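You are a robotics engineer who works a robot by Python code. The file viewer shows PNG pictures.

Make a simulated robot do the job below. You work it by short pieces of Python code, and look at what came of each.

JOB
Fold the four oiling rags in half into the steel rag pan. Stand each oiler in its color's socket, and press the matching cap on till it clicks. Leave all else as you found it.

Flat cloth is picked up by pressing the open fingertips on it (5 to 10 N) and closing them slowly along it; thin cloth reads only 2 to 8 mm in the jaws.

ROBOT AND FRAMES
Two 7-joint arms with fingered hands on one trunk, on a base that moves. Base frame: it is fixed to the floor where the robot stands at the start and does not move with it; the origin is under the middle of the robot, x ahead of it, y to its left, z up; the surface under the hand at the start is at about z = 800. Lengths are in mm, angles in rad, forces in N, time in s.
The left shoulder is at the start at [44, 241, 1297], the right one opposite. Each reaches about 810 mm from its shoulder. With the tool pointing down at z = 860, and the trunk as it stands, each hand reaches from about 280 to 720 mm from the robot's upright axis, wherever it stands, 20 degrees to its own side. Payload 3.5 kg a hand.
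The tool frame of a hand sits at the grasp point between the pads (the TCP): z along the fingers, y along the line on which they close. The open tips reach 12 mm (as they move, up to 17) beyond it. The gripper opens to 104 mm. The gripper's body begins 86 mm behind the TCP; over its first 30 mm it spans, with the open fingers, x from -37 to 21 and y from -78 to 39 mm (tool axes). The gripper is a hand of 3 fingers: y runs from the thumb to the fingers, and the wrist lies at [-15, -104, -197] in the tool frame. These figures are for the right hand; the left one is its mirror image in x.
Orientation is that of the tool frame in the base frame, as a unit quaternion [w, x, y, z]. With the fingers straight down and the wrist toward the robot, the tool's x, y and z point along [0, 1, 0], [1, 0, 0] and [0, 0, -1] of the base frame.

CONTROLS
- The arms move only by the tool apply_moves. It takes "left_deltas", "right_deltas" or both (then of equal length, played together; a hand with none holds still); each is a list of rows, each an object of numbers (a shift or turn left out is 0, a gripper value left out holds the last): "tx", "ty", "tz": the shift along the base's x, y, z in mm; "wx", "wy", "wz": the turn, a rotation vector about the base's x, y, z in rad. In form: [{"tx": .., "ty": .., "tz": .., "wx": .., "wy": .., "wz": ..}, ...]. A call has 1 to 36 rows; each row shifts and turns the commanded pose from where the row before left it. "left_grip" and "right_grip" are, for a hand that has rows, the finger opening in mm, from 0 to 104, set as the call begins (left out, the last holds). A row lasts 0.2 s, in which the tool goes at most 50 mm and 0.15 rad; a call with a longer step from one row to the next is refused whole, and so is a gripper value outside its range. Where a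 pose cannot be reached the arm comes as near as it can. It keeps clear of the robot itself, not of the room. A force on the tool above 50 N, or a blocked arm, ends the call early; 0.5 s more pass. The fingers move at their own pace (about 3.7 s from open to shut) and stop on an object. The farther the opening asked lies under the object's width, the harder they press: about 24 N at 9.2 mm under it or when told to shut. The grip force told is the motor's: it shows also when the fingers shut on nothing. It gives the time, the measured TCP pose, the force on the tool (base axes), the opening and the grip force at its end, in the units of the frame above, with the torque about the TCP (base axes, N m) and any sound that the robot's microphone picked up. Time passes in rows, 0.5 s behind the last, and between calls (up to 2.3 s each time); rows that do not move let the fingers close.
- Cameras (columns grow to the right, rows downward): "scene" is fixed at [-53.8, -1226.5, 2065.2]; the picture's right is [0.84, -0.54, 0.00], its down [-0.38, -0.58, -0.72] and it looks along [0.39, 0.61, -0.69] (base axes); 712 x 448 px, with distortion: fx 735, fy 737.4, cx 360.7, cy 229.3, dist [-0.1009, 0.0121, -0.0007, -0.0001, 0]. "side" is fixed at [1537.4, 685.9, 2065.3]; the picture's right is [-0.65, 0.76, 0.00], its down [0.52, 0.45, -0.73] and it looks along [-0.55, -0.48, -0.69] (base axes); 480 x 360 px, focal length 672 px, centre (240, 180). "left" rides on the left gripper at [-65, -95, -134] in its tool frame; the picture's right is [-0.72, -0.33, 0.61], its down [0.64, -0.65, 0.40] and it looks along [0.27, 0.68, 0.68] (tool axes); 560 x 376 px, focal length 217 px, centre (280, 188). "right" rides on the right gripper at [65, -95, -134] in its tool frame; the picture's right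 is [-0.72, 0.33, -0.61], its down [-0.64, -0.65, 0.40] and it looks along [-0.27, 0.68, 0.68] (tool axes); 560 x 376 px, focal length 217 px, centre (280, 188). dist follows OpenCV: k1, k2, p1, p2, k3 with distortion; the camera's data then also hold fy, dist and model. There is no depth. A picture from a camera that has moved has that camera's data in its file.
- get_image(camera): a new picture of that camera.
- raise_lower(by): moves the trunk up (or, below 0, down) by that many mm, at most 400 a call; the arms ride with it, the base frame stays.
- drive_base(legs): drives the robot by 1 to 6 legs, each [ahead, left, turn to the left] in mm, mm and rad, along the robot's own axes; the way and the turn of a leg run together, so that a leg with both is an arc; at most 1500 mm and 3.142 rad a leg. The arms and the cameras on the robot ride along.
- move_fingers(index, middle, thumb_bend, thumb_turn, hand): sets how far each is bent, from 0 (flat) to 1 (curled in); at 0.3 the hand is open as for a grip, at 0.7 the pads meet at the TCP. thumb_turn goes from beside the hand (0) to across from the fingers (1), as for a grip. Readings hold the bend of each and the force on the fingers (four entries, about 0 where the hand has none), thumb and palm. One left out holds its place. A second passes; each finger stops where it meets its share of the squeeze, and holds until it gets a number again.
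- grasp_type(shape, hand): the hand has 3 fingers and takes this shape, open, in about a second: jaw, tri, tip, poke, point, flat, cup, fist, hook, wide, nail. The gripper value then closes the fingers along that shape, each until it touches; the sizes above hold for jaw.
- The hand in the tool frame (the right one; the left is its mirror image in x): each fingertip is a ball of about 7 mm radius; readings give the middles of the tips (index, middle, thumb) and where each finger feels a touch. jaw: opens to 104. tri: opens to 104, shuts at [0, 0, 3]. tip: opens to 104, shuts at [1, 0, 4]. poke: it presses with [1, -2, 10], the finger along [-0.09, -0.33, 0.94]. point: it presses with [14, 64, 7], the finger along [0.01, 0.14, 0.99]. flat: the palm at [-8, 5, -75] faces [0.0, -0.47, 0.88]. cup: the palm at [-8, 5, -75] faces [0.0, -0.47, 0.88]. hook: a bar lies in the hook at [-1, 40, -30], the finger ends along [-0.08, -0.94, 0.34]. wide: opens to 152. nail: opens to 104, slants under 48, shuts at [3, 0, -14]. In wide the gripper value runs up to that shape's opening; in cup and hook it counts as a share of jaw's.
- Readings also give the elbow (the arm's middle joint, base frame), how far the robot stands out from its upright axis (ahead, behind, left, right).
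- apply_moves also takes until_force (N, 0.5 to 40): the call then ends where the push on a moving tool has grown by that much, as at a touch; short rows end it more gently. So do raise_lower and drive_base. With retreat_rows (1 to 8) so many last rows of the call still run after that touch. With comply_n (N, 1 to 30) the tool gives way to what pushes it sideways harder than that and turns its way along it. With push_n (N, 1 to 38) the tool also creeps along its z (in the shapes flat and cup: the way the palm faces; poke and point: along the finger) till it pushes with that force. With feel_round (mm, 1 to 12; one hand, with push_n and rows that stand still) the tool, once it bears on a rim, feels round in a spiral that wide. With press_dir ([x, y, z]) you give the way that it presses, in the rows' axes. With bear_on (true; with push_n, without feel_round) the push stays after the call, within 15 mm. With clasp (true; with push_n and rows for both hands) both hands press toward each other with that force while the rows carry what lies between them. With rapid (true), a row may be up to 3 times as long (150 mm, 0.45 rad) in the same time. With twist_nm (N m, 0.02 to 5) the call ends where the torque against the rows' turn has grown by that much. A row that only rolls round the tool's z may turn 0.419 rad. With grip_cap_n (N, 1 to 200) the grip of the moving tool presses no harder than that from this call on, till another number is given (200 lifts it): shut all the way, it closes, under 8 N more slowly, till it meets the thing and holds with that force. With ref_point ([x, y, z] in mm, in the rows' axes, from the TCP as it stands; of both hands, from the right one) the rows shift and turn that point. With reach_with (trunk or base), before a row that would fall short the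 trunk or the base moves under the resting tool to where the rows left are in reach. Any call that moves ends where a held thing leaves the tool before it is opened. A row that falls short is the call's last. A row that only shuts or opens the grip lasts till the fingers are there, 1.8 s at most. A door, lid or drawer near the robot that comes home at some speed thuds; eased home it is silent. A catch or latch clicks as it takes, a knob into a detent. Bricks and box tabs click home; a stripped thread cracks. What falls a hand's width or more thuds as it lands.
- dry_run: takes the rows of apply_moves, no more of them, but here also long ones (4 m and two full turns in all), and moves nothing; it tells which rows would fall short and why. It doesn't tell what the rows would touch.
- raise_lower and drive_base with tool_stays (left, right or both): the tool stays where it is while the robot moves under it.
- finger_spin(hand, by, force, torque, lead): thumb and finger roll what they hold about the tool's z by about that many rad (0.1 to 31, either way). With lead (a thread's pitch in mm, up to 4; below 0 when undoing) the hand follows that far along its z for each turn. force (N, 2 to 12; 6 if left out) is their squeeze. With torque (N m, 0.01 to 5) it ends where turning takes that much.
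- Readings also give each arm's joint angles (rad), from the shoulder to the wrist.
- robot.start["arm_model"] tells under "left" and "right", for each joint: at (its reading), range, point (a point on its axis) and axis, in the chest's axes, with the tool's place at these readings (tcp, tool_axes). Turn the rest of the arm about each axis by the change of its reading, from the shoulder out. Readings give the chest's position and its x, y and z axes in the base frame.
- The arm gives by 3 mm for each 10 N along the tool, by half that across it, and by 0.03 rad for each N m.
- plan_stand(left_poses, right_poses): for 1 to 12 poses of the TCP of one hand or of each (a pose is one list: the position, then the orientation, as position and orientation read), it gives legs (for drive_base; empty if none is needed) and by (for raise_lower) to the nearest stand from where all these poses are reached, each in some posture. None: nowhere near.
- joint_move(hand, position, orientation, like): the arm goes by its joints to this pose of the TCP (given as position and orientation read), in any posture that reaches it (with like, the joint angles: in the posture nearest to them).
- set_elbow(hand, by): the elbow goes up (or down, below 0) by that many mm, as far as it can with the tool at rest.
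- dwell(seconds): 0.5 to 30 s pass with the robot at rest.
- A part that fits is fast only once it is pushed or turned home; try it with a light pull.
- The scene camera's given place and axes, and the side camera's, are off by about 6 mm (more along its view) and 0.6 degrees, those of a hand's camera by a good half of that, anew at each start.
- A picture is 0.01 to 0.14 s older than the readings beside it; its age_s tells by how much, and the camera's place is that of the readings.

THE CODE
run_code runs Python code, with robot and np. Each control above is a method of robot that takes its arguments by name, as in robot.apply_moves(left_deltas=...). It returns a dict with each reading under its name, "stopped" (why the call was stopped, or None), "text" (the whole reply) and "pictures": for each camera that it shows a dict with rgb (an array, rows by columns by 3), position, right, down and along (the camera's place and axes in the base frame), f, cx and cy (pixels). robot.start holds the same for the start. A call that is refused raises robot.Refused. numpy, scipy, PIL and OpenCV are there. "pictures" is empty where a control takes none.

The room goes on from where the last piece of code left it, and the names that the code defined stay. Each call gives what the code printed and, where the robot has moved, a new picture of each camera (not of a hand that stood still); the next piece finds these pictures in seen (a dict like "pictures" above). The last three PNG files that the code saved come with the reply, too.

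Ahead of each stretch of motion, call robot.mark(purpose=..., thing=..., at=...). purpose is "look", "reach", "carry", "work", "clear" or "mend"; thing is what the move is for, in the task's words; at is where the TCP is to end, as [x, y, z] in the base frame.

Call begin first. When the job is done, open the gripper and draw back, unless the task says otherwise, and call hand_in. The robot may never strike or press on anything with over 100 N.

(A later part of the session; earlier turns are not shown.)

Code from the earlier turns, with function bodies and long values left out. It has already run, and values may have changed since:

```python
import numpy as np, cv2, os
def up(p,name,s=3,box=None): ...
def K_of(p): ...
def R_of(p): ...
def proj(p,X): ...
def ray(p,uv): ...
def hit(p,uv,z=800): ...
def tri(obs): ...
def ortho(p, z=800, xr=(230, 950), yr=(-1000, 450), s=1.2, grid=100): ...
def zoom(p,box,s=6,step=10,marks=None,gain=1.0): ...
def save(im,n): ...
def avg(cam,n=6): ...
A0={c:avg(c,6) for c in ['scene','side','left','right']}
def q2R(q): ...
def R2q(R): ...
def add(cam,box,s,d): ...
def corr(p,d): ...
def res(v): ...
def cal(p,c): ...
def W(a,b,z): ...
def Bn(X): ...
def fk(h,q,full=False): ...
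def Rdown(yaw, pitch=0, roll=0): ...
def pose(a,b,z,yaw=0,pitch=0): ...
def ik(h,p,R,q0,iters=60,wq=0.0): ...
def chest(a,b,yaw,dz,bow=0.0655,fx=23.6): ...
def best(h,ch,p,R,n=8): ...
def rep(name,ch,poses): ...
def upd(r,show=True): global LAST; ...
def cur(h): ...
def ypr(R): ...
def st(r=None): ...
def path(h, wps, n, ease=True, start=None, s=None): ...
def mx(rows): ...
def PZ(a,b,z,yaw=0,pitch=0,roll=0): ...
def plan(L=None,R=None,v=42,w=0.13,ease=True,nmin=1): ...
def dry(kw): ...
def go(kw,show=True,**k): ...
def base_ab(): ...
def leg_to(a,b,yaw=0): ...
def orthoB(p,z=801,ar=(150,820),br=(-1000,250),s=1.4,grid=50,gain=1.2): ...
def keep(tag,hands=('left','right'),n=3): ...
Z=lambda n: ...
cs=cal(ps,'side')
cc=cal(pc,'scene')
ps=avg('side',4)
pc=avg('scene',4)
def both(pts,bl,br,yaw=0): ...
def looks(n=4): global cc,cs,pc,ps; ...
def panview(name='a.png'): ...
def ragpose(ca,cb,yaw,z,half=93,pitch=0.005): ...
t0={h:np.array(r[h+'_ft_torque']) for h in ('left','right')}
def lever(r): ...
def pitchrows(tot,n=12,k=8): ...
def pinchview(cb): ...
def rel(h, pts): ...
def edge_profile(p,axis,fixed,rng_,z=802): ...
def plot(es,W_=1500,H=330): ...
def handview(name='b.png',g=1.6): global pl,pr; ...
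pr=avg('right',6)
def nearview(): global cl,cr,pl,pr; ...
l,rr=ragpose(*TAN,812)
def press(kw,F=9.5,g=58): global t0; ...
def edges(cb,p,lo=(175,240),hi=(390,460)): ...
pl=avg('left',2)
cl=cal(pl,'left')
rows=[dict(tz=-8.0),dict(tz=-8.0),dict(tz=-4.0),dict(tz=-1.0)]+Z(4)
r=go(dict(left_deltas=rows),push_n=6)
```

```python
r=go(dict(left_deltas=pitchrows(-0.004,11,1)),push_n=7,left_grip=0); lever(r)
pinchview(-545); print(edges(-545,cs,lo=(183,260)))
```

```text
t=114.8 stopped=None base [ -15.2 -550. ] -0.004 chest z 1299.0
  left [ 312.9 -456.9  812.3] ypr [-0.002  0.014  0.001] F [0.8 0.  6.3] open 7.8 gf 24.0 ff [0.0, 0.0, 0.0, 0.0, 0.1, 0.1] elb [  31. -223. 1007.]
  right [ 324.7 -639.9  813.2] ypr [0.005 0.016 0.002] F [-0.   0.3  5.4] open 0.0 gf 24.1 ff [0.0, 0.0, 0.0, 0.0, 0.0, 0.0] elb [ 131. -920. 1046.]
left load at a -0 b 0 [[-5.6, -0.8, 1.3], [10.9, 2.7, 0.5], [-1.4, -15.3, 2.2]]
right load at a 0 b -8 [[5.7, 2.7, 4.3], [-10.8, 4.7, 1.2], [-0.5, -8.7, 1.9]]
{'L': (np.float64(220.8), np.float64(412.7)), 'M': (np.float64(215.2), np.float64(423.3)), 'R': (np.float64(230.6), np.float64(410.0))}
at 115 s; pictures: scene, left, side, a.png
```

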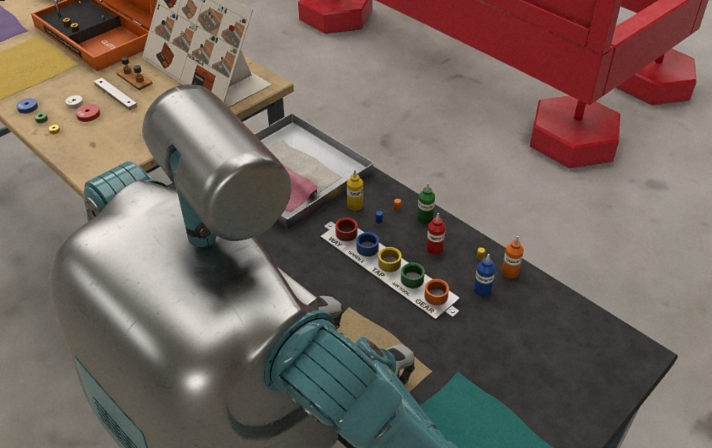

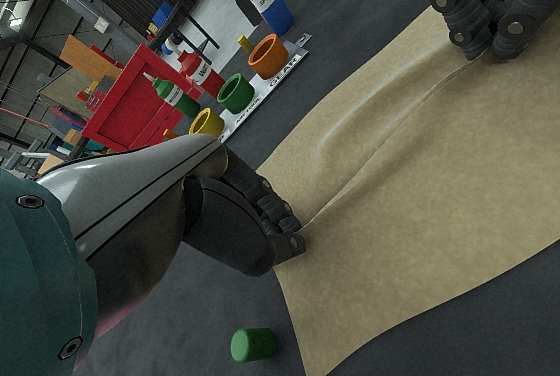

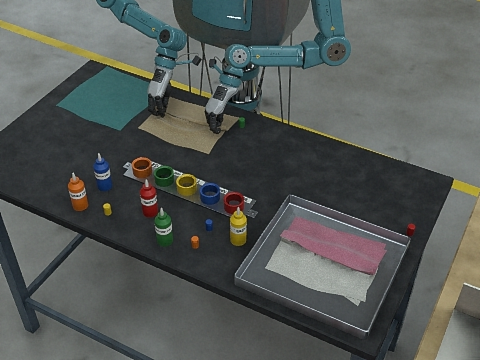

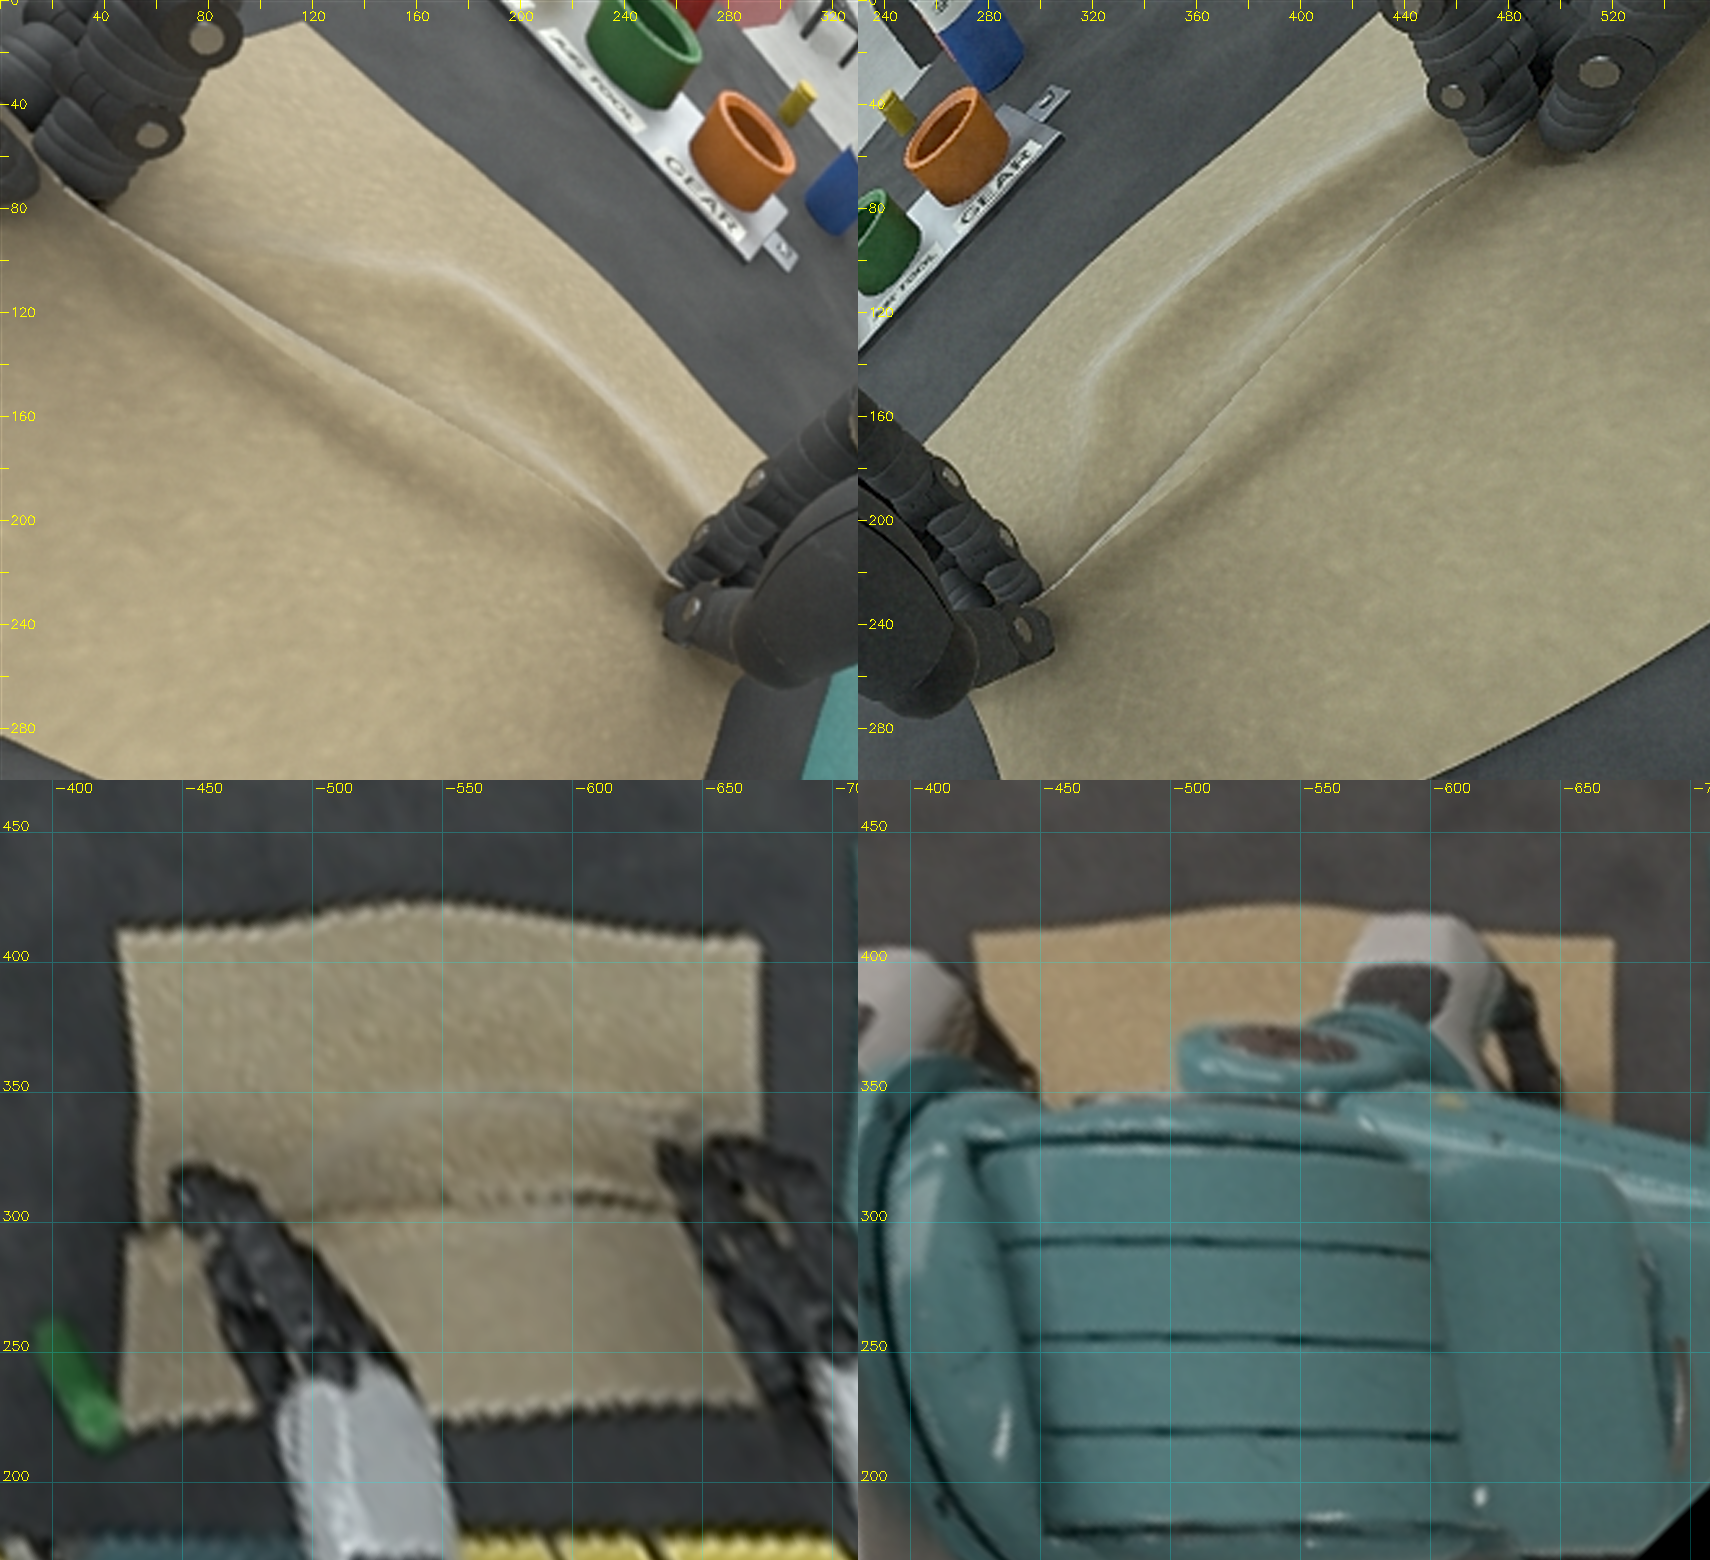

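```python
robot.mark(purpose='carry',thing='tan oiling rag',at=list(W(650,117,838)))
kw=plan(L=rel('left',[(10,-1,870,0,0.08),(38,14,935,0,0.22),(108,50,985,0,0.35)]),R=rel('right',[(-4,-1,870,0,0.08),(22,14,935,0,0.22),(91,49,985,0,0.35)]),v=20)
dry(kw); r=go(kw)
looks(4); handview('b.png')
save(np.hstack([zoom(ps,(130,40,290,190),6,gain=1.3),zoom(pc,(290,210,440,360),6,gain=1.3)]),'a.png')
```

```text
DRY n=14: every row is in reach
left fingertips at the last pose, as now bent (base frame): [[500.0, -310.0, 980.0], [500.0, -293.0, 983.0], [486.0, -308.0, 975.0]]
right fingertips at the last pose, as now bent (base frame): [[537.0, -480.0, 980.0], [541.0, -496.0, 983.0], [527.0, -488.0, 978.0]]
t=118.1 stopped=None base [ -15.2 -550. ] -0.004 chest z 1298.7
  left [ 421.3 -406.6  982.6] ypr [-0.001  0.349 -0.001] F [ 0.5 -3.6 -0.5] open 0.0 gf 23.9 ff [0.1, 0.0, 0.1, 0.0, 0.0, 0.0] elb [  90. -191. 1026.]
  right [ 415.5 -591.   983.8] ypr [-0.003  0.347 -0.002] F [-0.5  1.9  0.1] open 0.0 gf 23.7 ff [0.1, 0.0, 0.1, 0.1, 0.1, 0.1] elb [ 199. -872. 1064.]
at 119 s; pictures: scene, right, left, side, b.png, a.png
```

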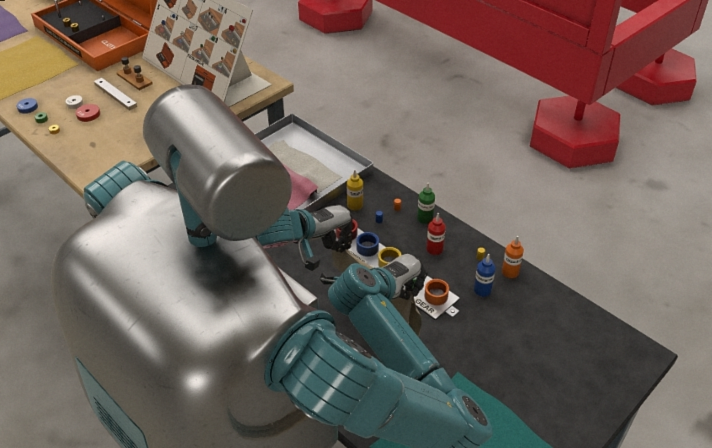

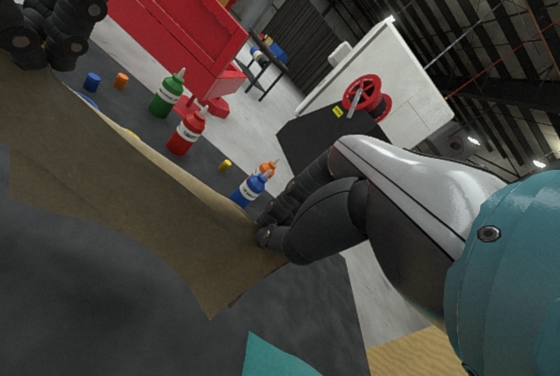

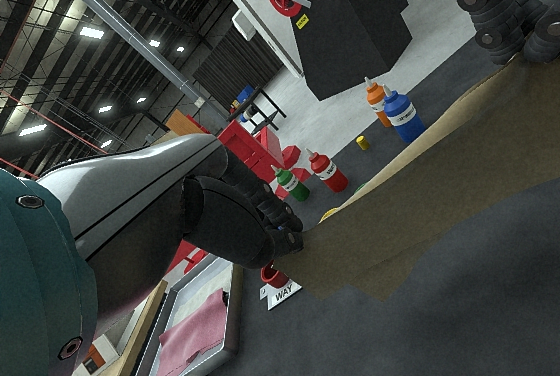

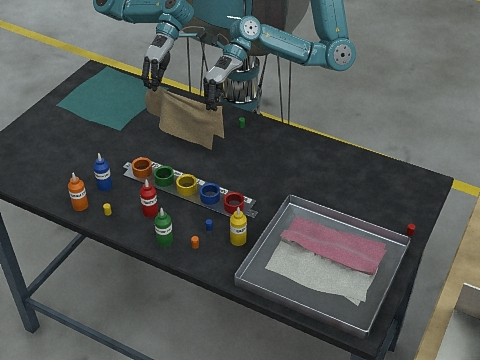

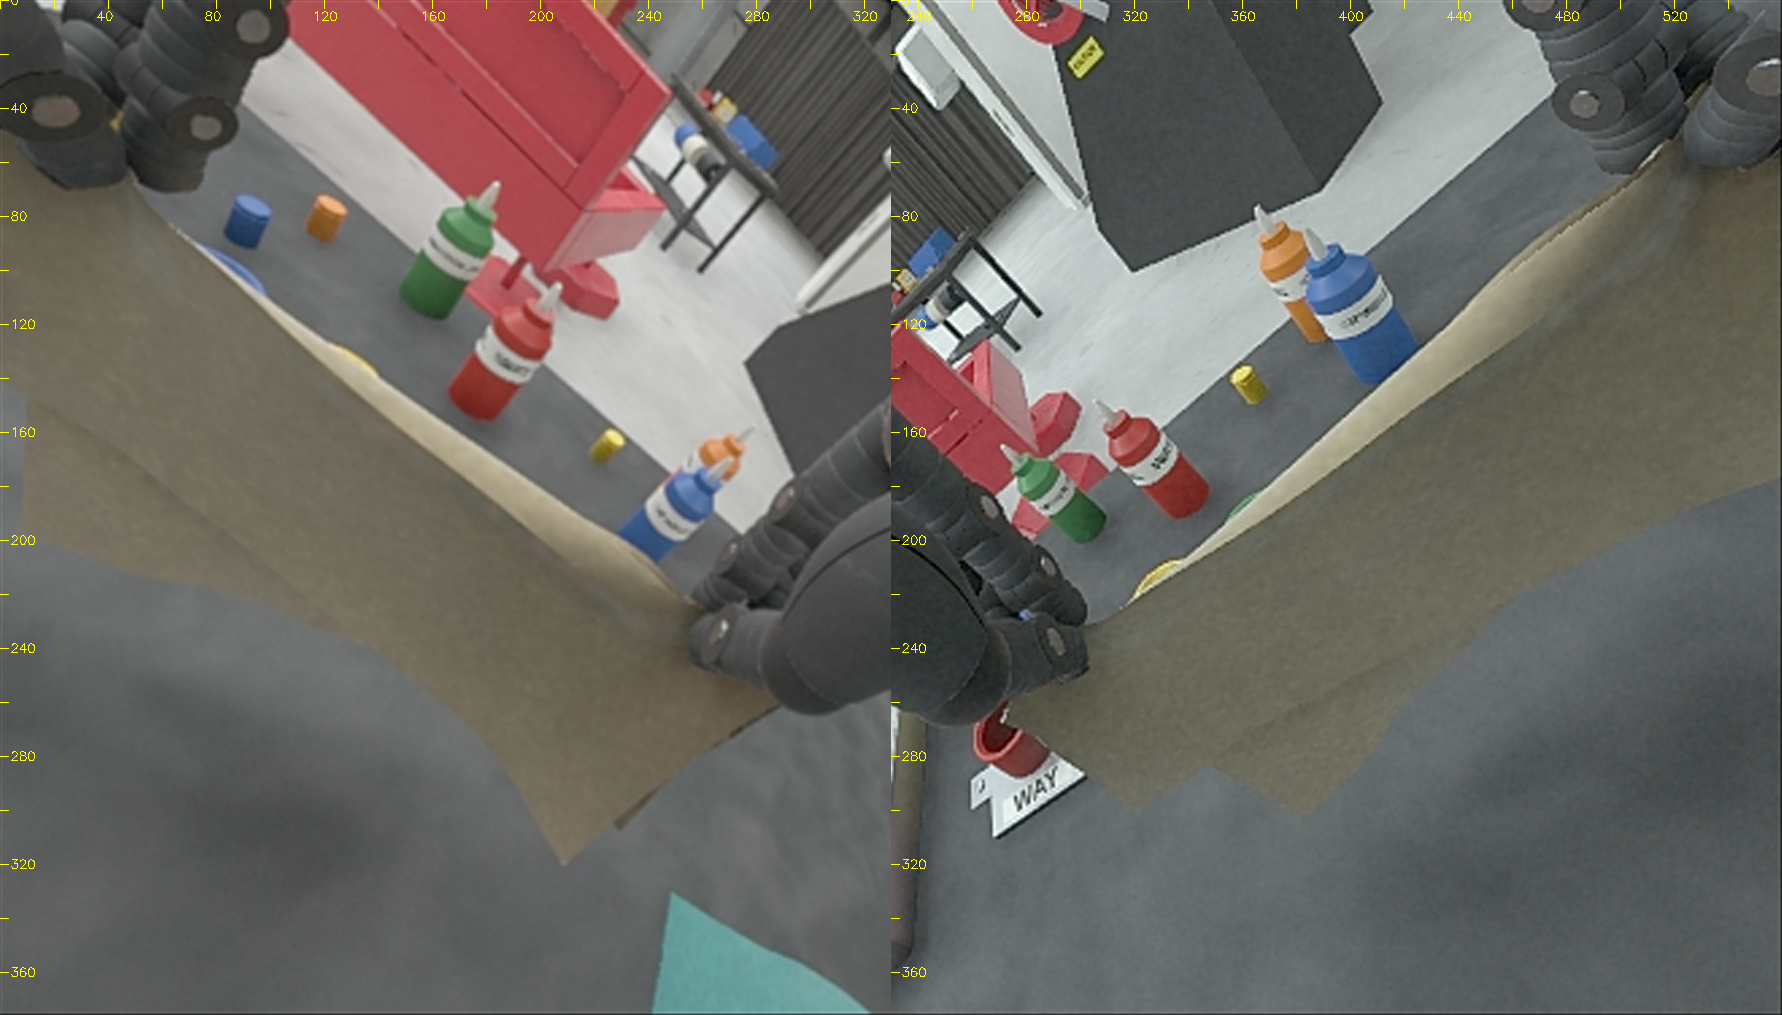

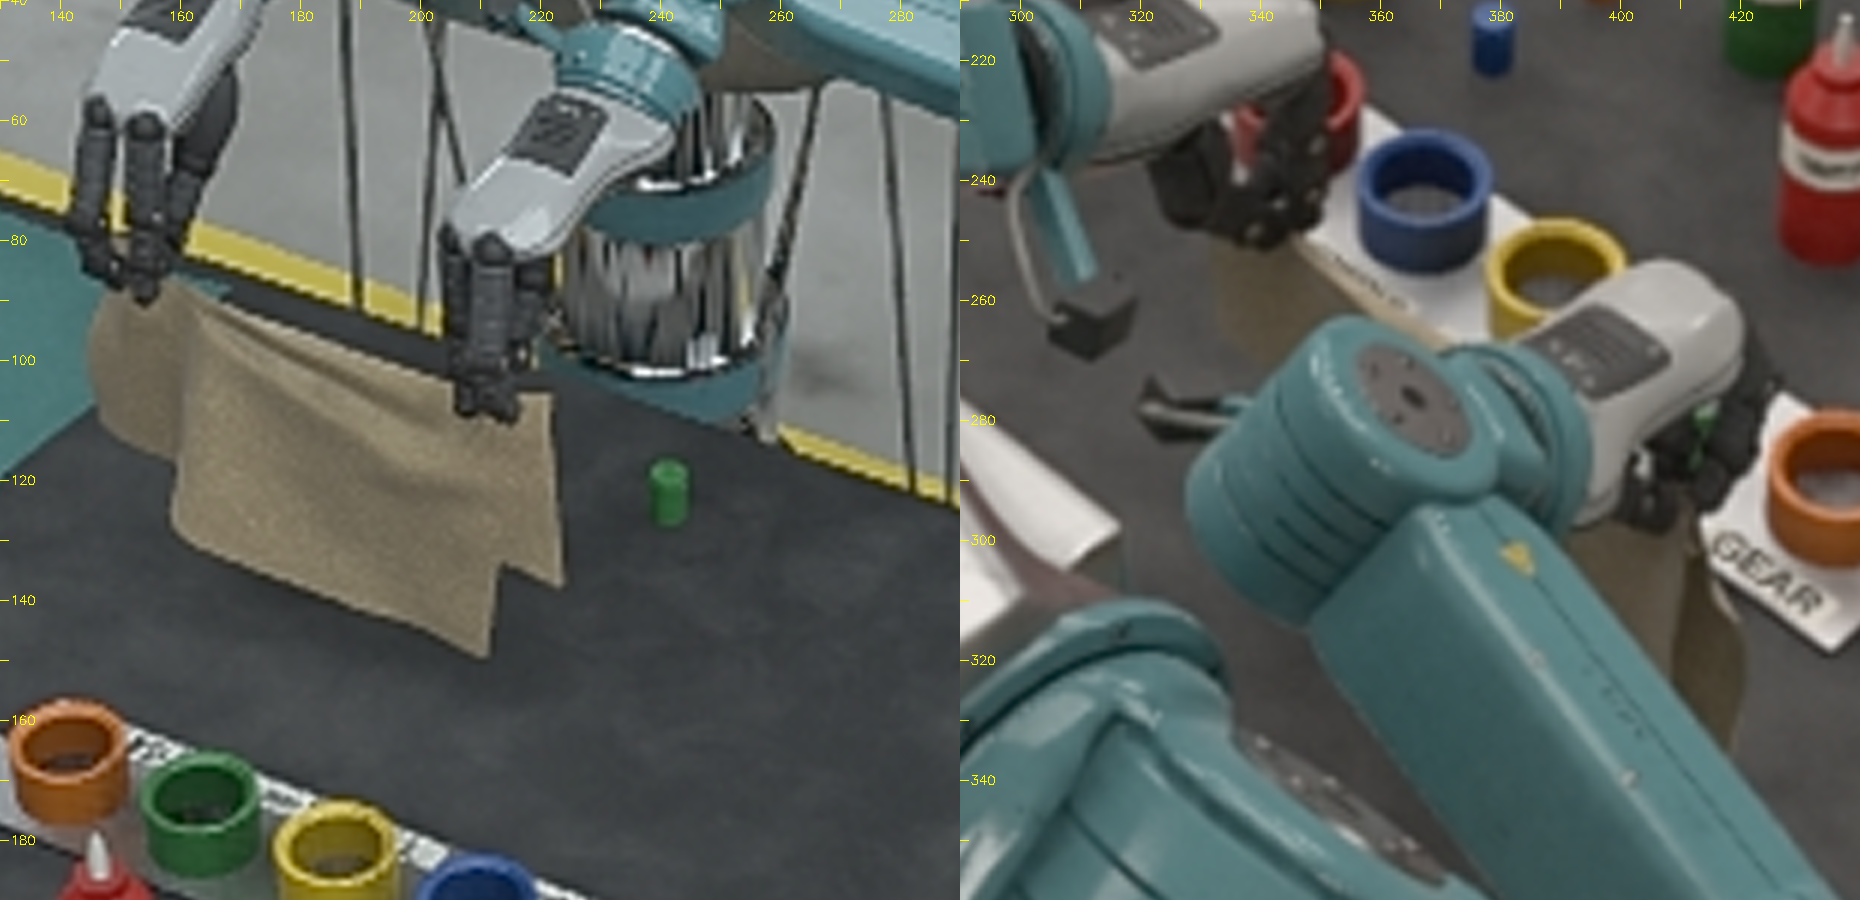

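```python
cl=cal(pl,'left');cr=cal(pr,'right')
def zl(x,y): return (230+(x-891)/2.7+.5,y/2.7+.5)
def zr(x,y): return (x/2.7+.5,y/2.7+.5)
def zs(x,y): return (130+x/6+.5,40+y/6+.5)
L0=Bn(cur('left')[0]);R0=Bn(cur('right')[0])
for nm,o,ref in [('near-left',[(cl,zl(1139,812)),(cs,zs(565,587))],L0),('far-left',[(cl,zl(1309,817)),(cs,zs(488,659)),(cr,zr(20,527))],L0)]:
    X,e=tri(o); print(nm,(Bn(X)-ref).round(1),np.round(e,1))
for nm,uv in [('near-right',zr(565,865)),('far-right',zr(620,829))]:
    for dz in (-100,-110,-120,-130): 
        X=hit(cr,uv,R0[2]+dz); print(nm,(Bn(X)-R0).round(1),'side px',proj(cs,X).round(1),'scene',proj(cc,X).round(1))
```

```text
near-left [ -2.2  37.9 -95. ] [1.2 1.2]
far-left [  -0.8   -3.3 -153.6] [1.4 0.9 0.9]
near-right [ -30.   -20.1 -100. ] side px [[156.8 107.5]] scene [[405.2 337.1]]
near-right [ -24.5  -24.5 -110. ] side px [[154.7 110.8]] scene [[408.4 339.8]]
near-right [ -18.9  -28.8 -120. ] side px [[152.7 114.2]] scene [[411.6 342.4]]
near-right [ -13.4  -33.1 -130. ] side px [[150.7 117.5]] scene [[414.8 345. ]]
far-right [  -9.4  -35.9 -100. ] side px [[148.2 109.7]] scene [[417.8 335.6]]
far-right [  -2.8  -41.  -110. ] side px [[145.8 113.2]] scene [[421.6 338.2]]
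far-right [   3.8  -46.2 -120. ] side px [[143.4 116.7]] scene [[425.4 340.8]]
far-right [  10.4  -51.3 -130. ] side px [[140.9 120.1]] scene [[429.1 343.4]]
at 119 s; pictures: none, as the robot has not moved
```

```python
r=upd(robot.drive_base(legs=[leg_to(-5,-18,0.01)]))
kw=plan(L=[PZ(500,115,1020,0,0.3),PZ(655,114,1020,0,0.2)],R=[PZ(497,-68,988,0,0.3),PZ(652,-67.5,985,0,0.2)],v=28)
d=dry(kw)
if 'every row' in d['text']:
    r=go(kw)
    r=upd(robot.raise_lower(by=-160,tool_stays='both'))
    print(r['chest position'],r['chest axes'],r['left_joint angles'],r['right_joint angles'])
    panview(); handview()
```

```text
t=122.4 stopped=None base [-14.8 -15.9] 0.014 chest z 1298.7
  left [425.8 135.5 982.4] ypr [ 0.015  0.349 -0.001] F [ 0.1 -3.3 -0.8] open 0.0 gf 24.6 ff [0.0, 0.1, 0.0, 0.0, 0.1, 0.0] elb [  92.  345. 1026.]
  right [423.3 -49.1 983.5] ypr [ 0.01   0.35  -0.002] F [0.4 2.4 0. ] open 0.0 gf 24.0 ff [0.0, 0.0, 0.0, 0.1, 0.0, 0.0] elb [ 211. -333. 1064.]
DRY n=11: every row is in reach
left fingertips at the last pose, as now bent (base frame): [[615.0, 247.0, 1017.0], [609.0, 264.0, 1018.0], [603.0, 252.0, 1015.0]]
right fingertips at the last pose, as now bent (base frame): [[653.0, 83.0, 982.0], [656.0, 67.0, 984.0], [642.0, 74.0, 981.0]]
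t=125.1 stopped=None base [-14.9 -15.5] 0.014 chest z 1298.9
  left [ 654.4  113.3 1020.4] ypr [-0.     0.203 -0.007] F [-0.3 -3.4 -0.8] open 0.0 gf 23.7 ff [0.0, 0.0, 0.1, 0.0, 0.0, 0.0] elb [ 275.  260. 1125.]
  right [652.  -67.  986.4] ypr [-0.003  0.196  0.003] F [-0.5  2.6  0.8] open 0.0 gf 24.2 ff [0.1, 0.0, 0.1, 0.0, 0.0, 0.0] elb [ 299. -264. 1149.]
t=128.2 stopped=None base [-14.9 -15.6] 0.014 chest z 1141.4
  left [ 655.4  113.8 1020.4] ypr [-0.001  0.199 -0.002] F [-0.1 -3.4 -0.9] open 0.0 gf 24.3 ff [0.0, 0.0, 0.1, 0.0, 0.1, 0.0] elb [ 345.  266. 1016.]
  right [651.7 -66.7 986.2] ypr [-0.003  0.197  0.001] F [0.6 2.2 0.8] open 0.0 gf 24.4 ff [0.0, 0.0, 0.0, 0.0, 0.0, 0.0] elb [ 361. -285. 1037.]
[56.0, -0.4, 1141.4] [[0.9555, 0.2295, -0.1851], [-0.2336, 0.9723, 0.0], [0.18, 0.0432, 0.9827]] [1.26, 0.161, -0.56, 1.534, 0.269, -1.639, 0.539] [1.358, 0.195, -0.899, 1.489, 0.368, -1.56, 0.86]
at 129 s; pictures: scene, right, left, side, a.png, b.png
```

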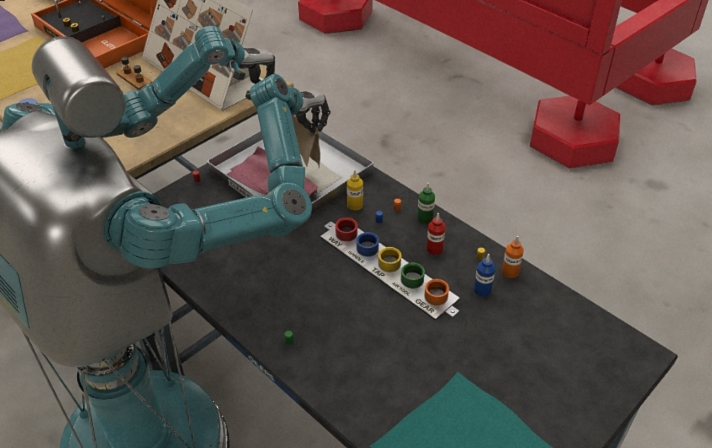

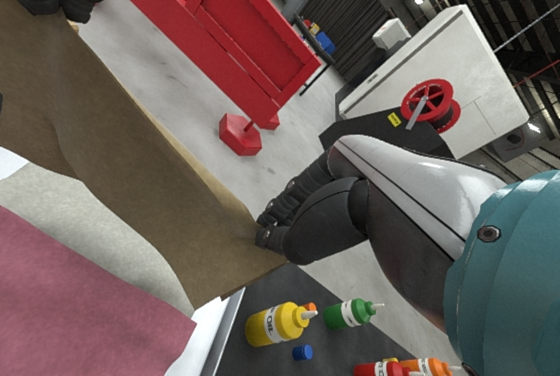

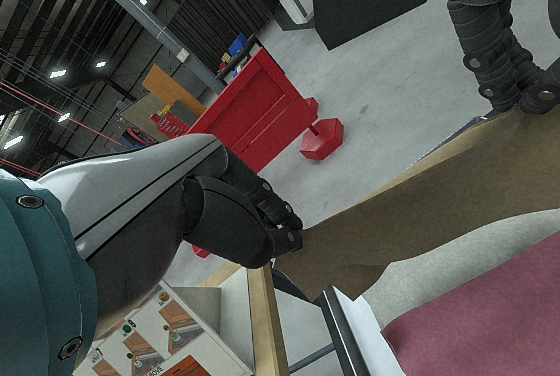

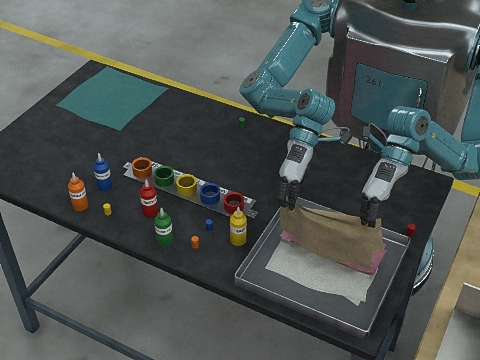

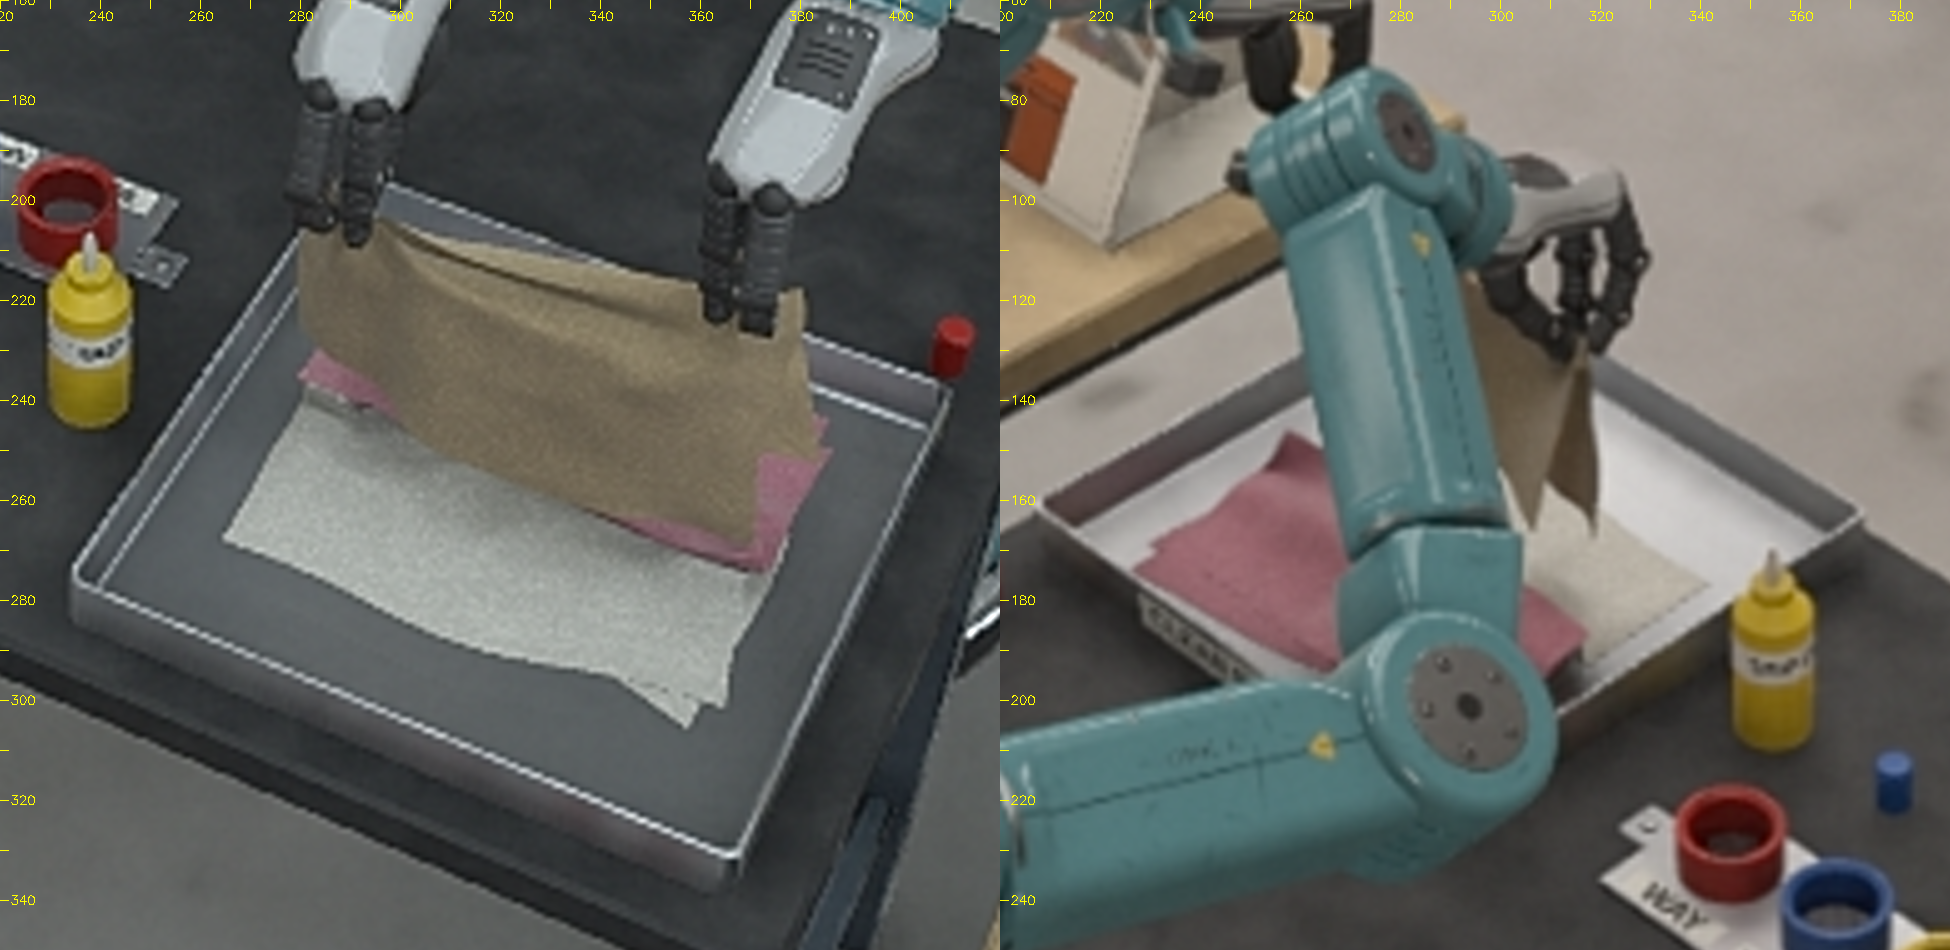

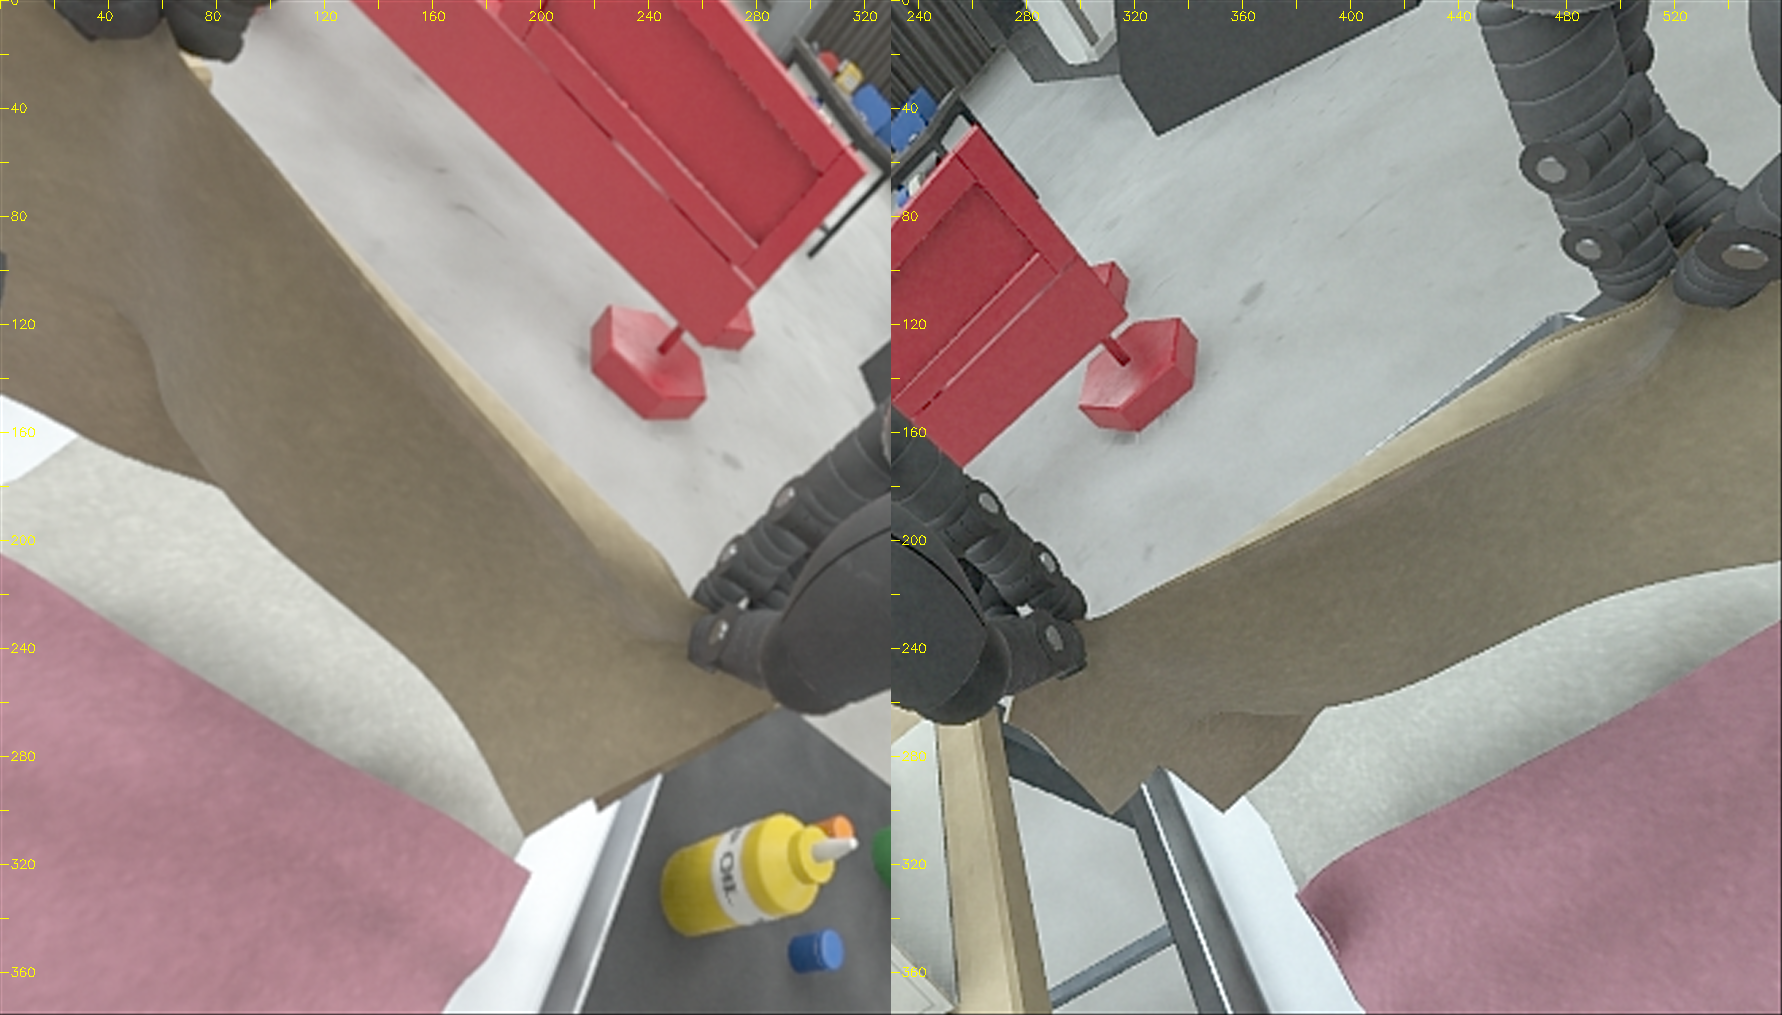

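```python
cl=cal(pl,'left');cr=cal(pr,'right')
def vs(x,y): return (220+x/5+.5,160+y/5+.5)
def vc(x,y): return (200+(x-1000)/5+.5,60+y/5+.5)
for nm,o in [('near-left',[(cl,zl(1113,813)),(cs,vs(821,461))]),('far-left',[(cl,zl(1224,812)),(cs,vs(752,546))]),('near-right',[(cr,zr(526,838)),(cc,vc(1533,531))]),('far-right',[(cr,zr(598,812)),(cc,vc(1594,537))]),
   ('pink fold R',[(cr,zr(531,874)),(cc,vc(1586,636)),(cs,vs(299,376))]),('pink fold L',[(cl,zl(1297,897)),(cc,vc(1286,433))])]:
    X,e=tri(o); print(nm,Bn(X).round(1),np.round(e,1))
```

```text
near-left [642.1 160.1 930.6] [1.2 1.2]
far-left [649.2 140.4 868.3] [0.3 0.3]
near-right [611.2 -72.2 885.8] [0.3 0.3]
far-right [632.5 -94.4 881.9] [0.4 0.4]
pink fold R [620.4 -99.5 828.4] [1.6 1.4 0.6]
pink fold L [620.2 140.9 829.9] [1.6 1.6]
at 129 s; pictures: none, as the robot has not moved
```

```python
def run2(Lw,Rw,n,**k):
    s=np.linspace(0,1,len(Lw)+1)
    kw=dict(left_deltas=path('left',Lw,n,s=s),right_deltas=path('right',Rw,n,s=s))
    print([mx(x) for x in kw.values()])
    return go(kw,**k)
Lw=[PZ(668,114,990,0,0.2),PZ(669,114,960,0,0.2),PZ(690,115,943,0,0.18),PZ(680,116,926,0,0.16),PZ(664,116,913,0,0.15)]
Rw=[PZ(668,-67.5,952,0,0.2),PZ(669,-67.5,928,0,0.2),PZ(676,-68,924,0,0.18),PZ(672,-68.5,928,0,0.16),PZ(668,-68.5,929,0,0.15)]
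r=run2(Lw,Rw,20)
panview(); handview()
```

```text
[(np.float64(9.425282030986969), np.float64(0.005555555555555582)), (np.float64(11.221012282842857), np.float64(0.005555555555555582))]
t=132.8 stopped=None base [-14.9 -15.6] 0.014 chest z 1138.7
  left [664.1 114.9 912.9] ypr [-0.001  0.154  0.   ] F [ 0.4 -4.2  0.5] open 0.0 gf 24.5 ff [0.0, 0.0, 0.0, 0.0, 0.1, 0.1] elb [325. 284. 979.]
  right [668.4 -68.4 927.2] ypr [0.003 0.148 0.   ] F [ 0.5  3.3 -0.1] open 0.0 gf 24.1 ff [0.1, 0.1, 0.0, 0.1, 0.1, 0.0] elb [ 357. -279. 1017.]
at 133 s; pictures: scene, right, left, side, a.png, b.png
```

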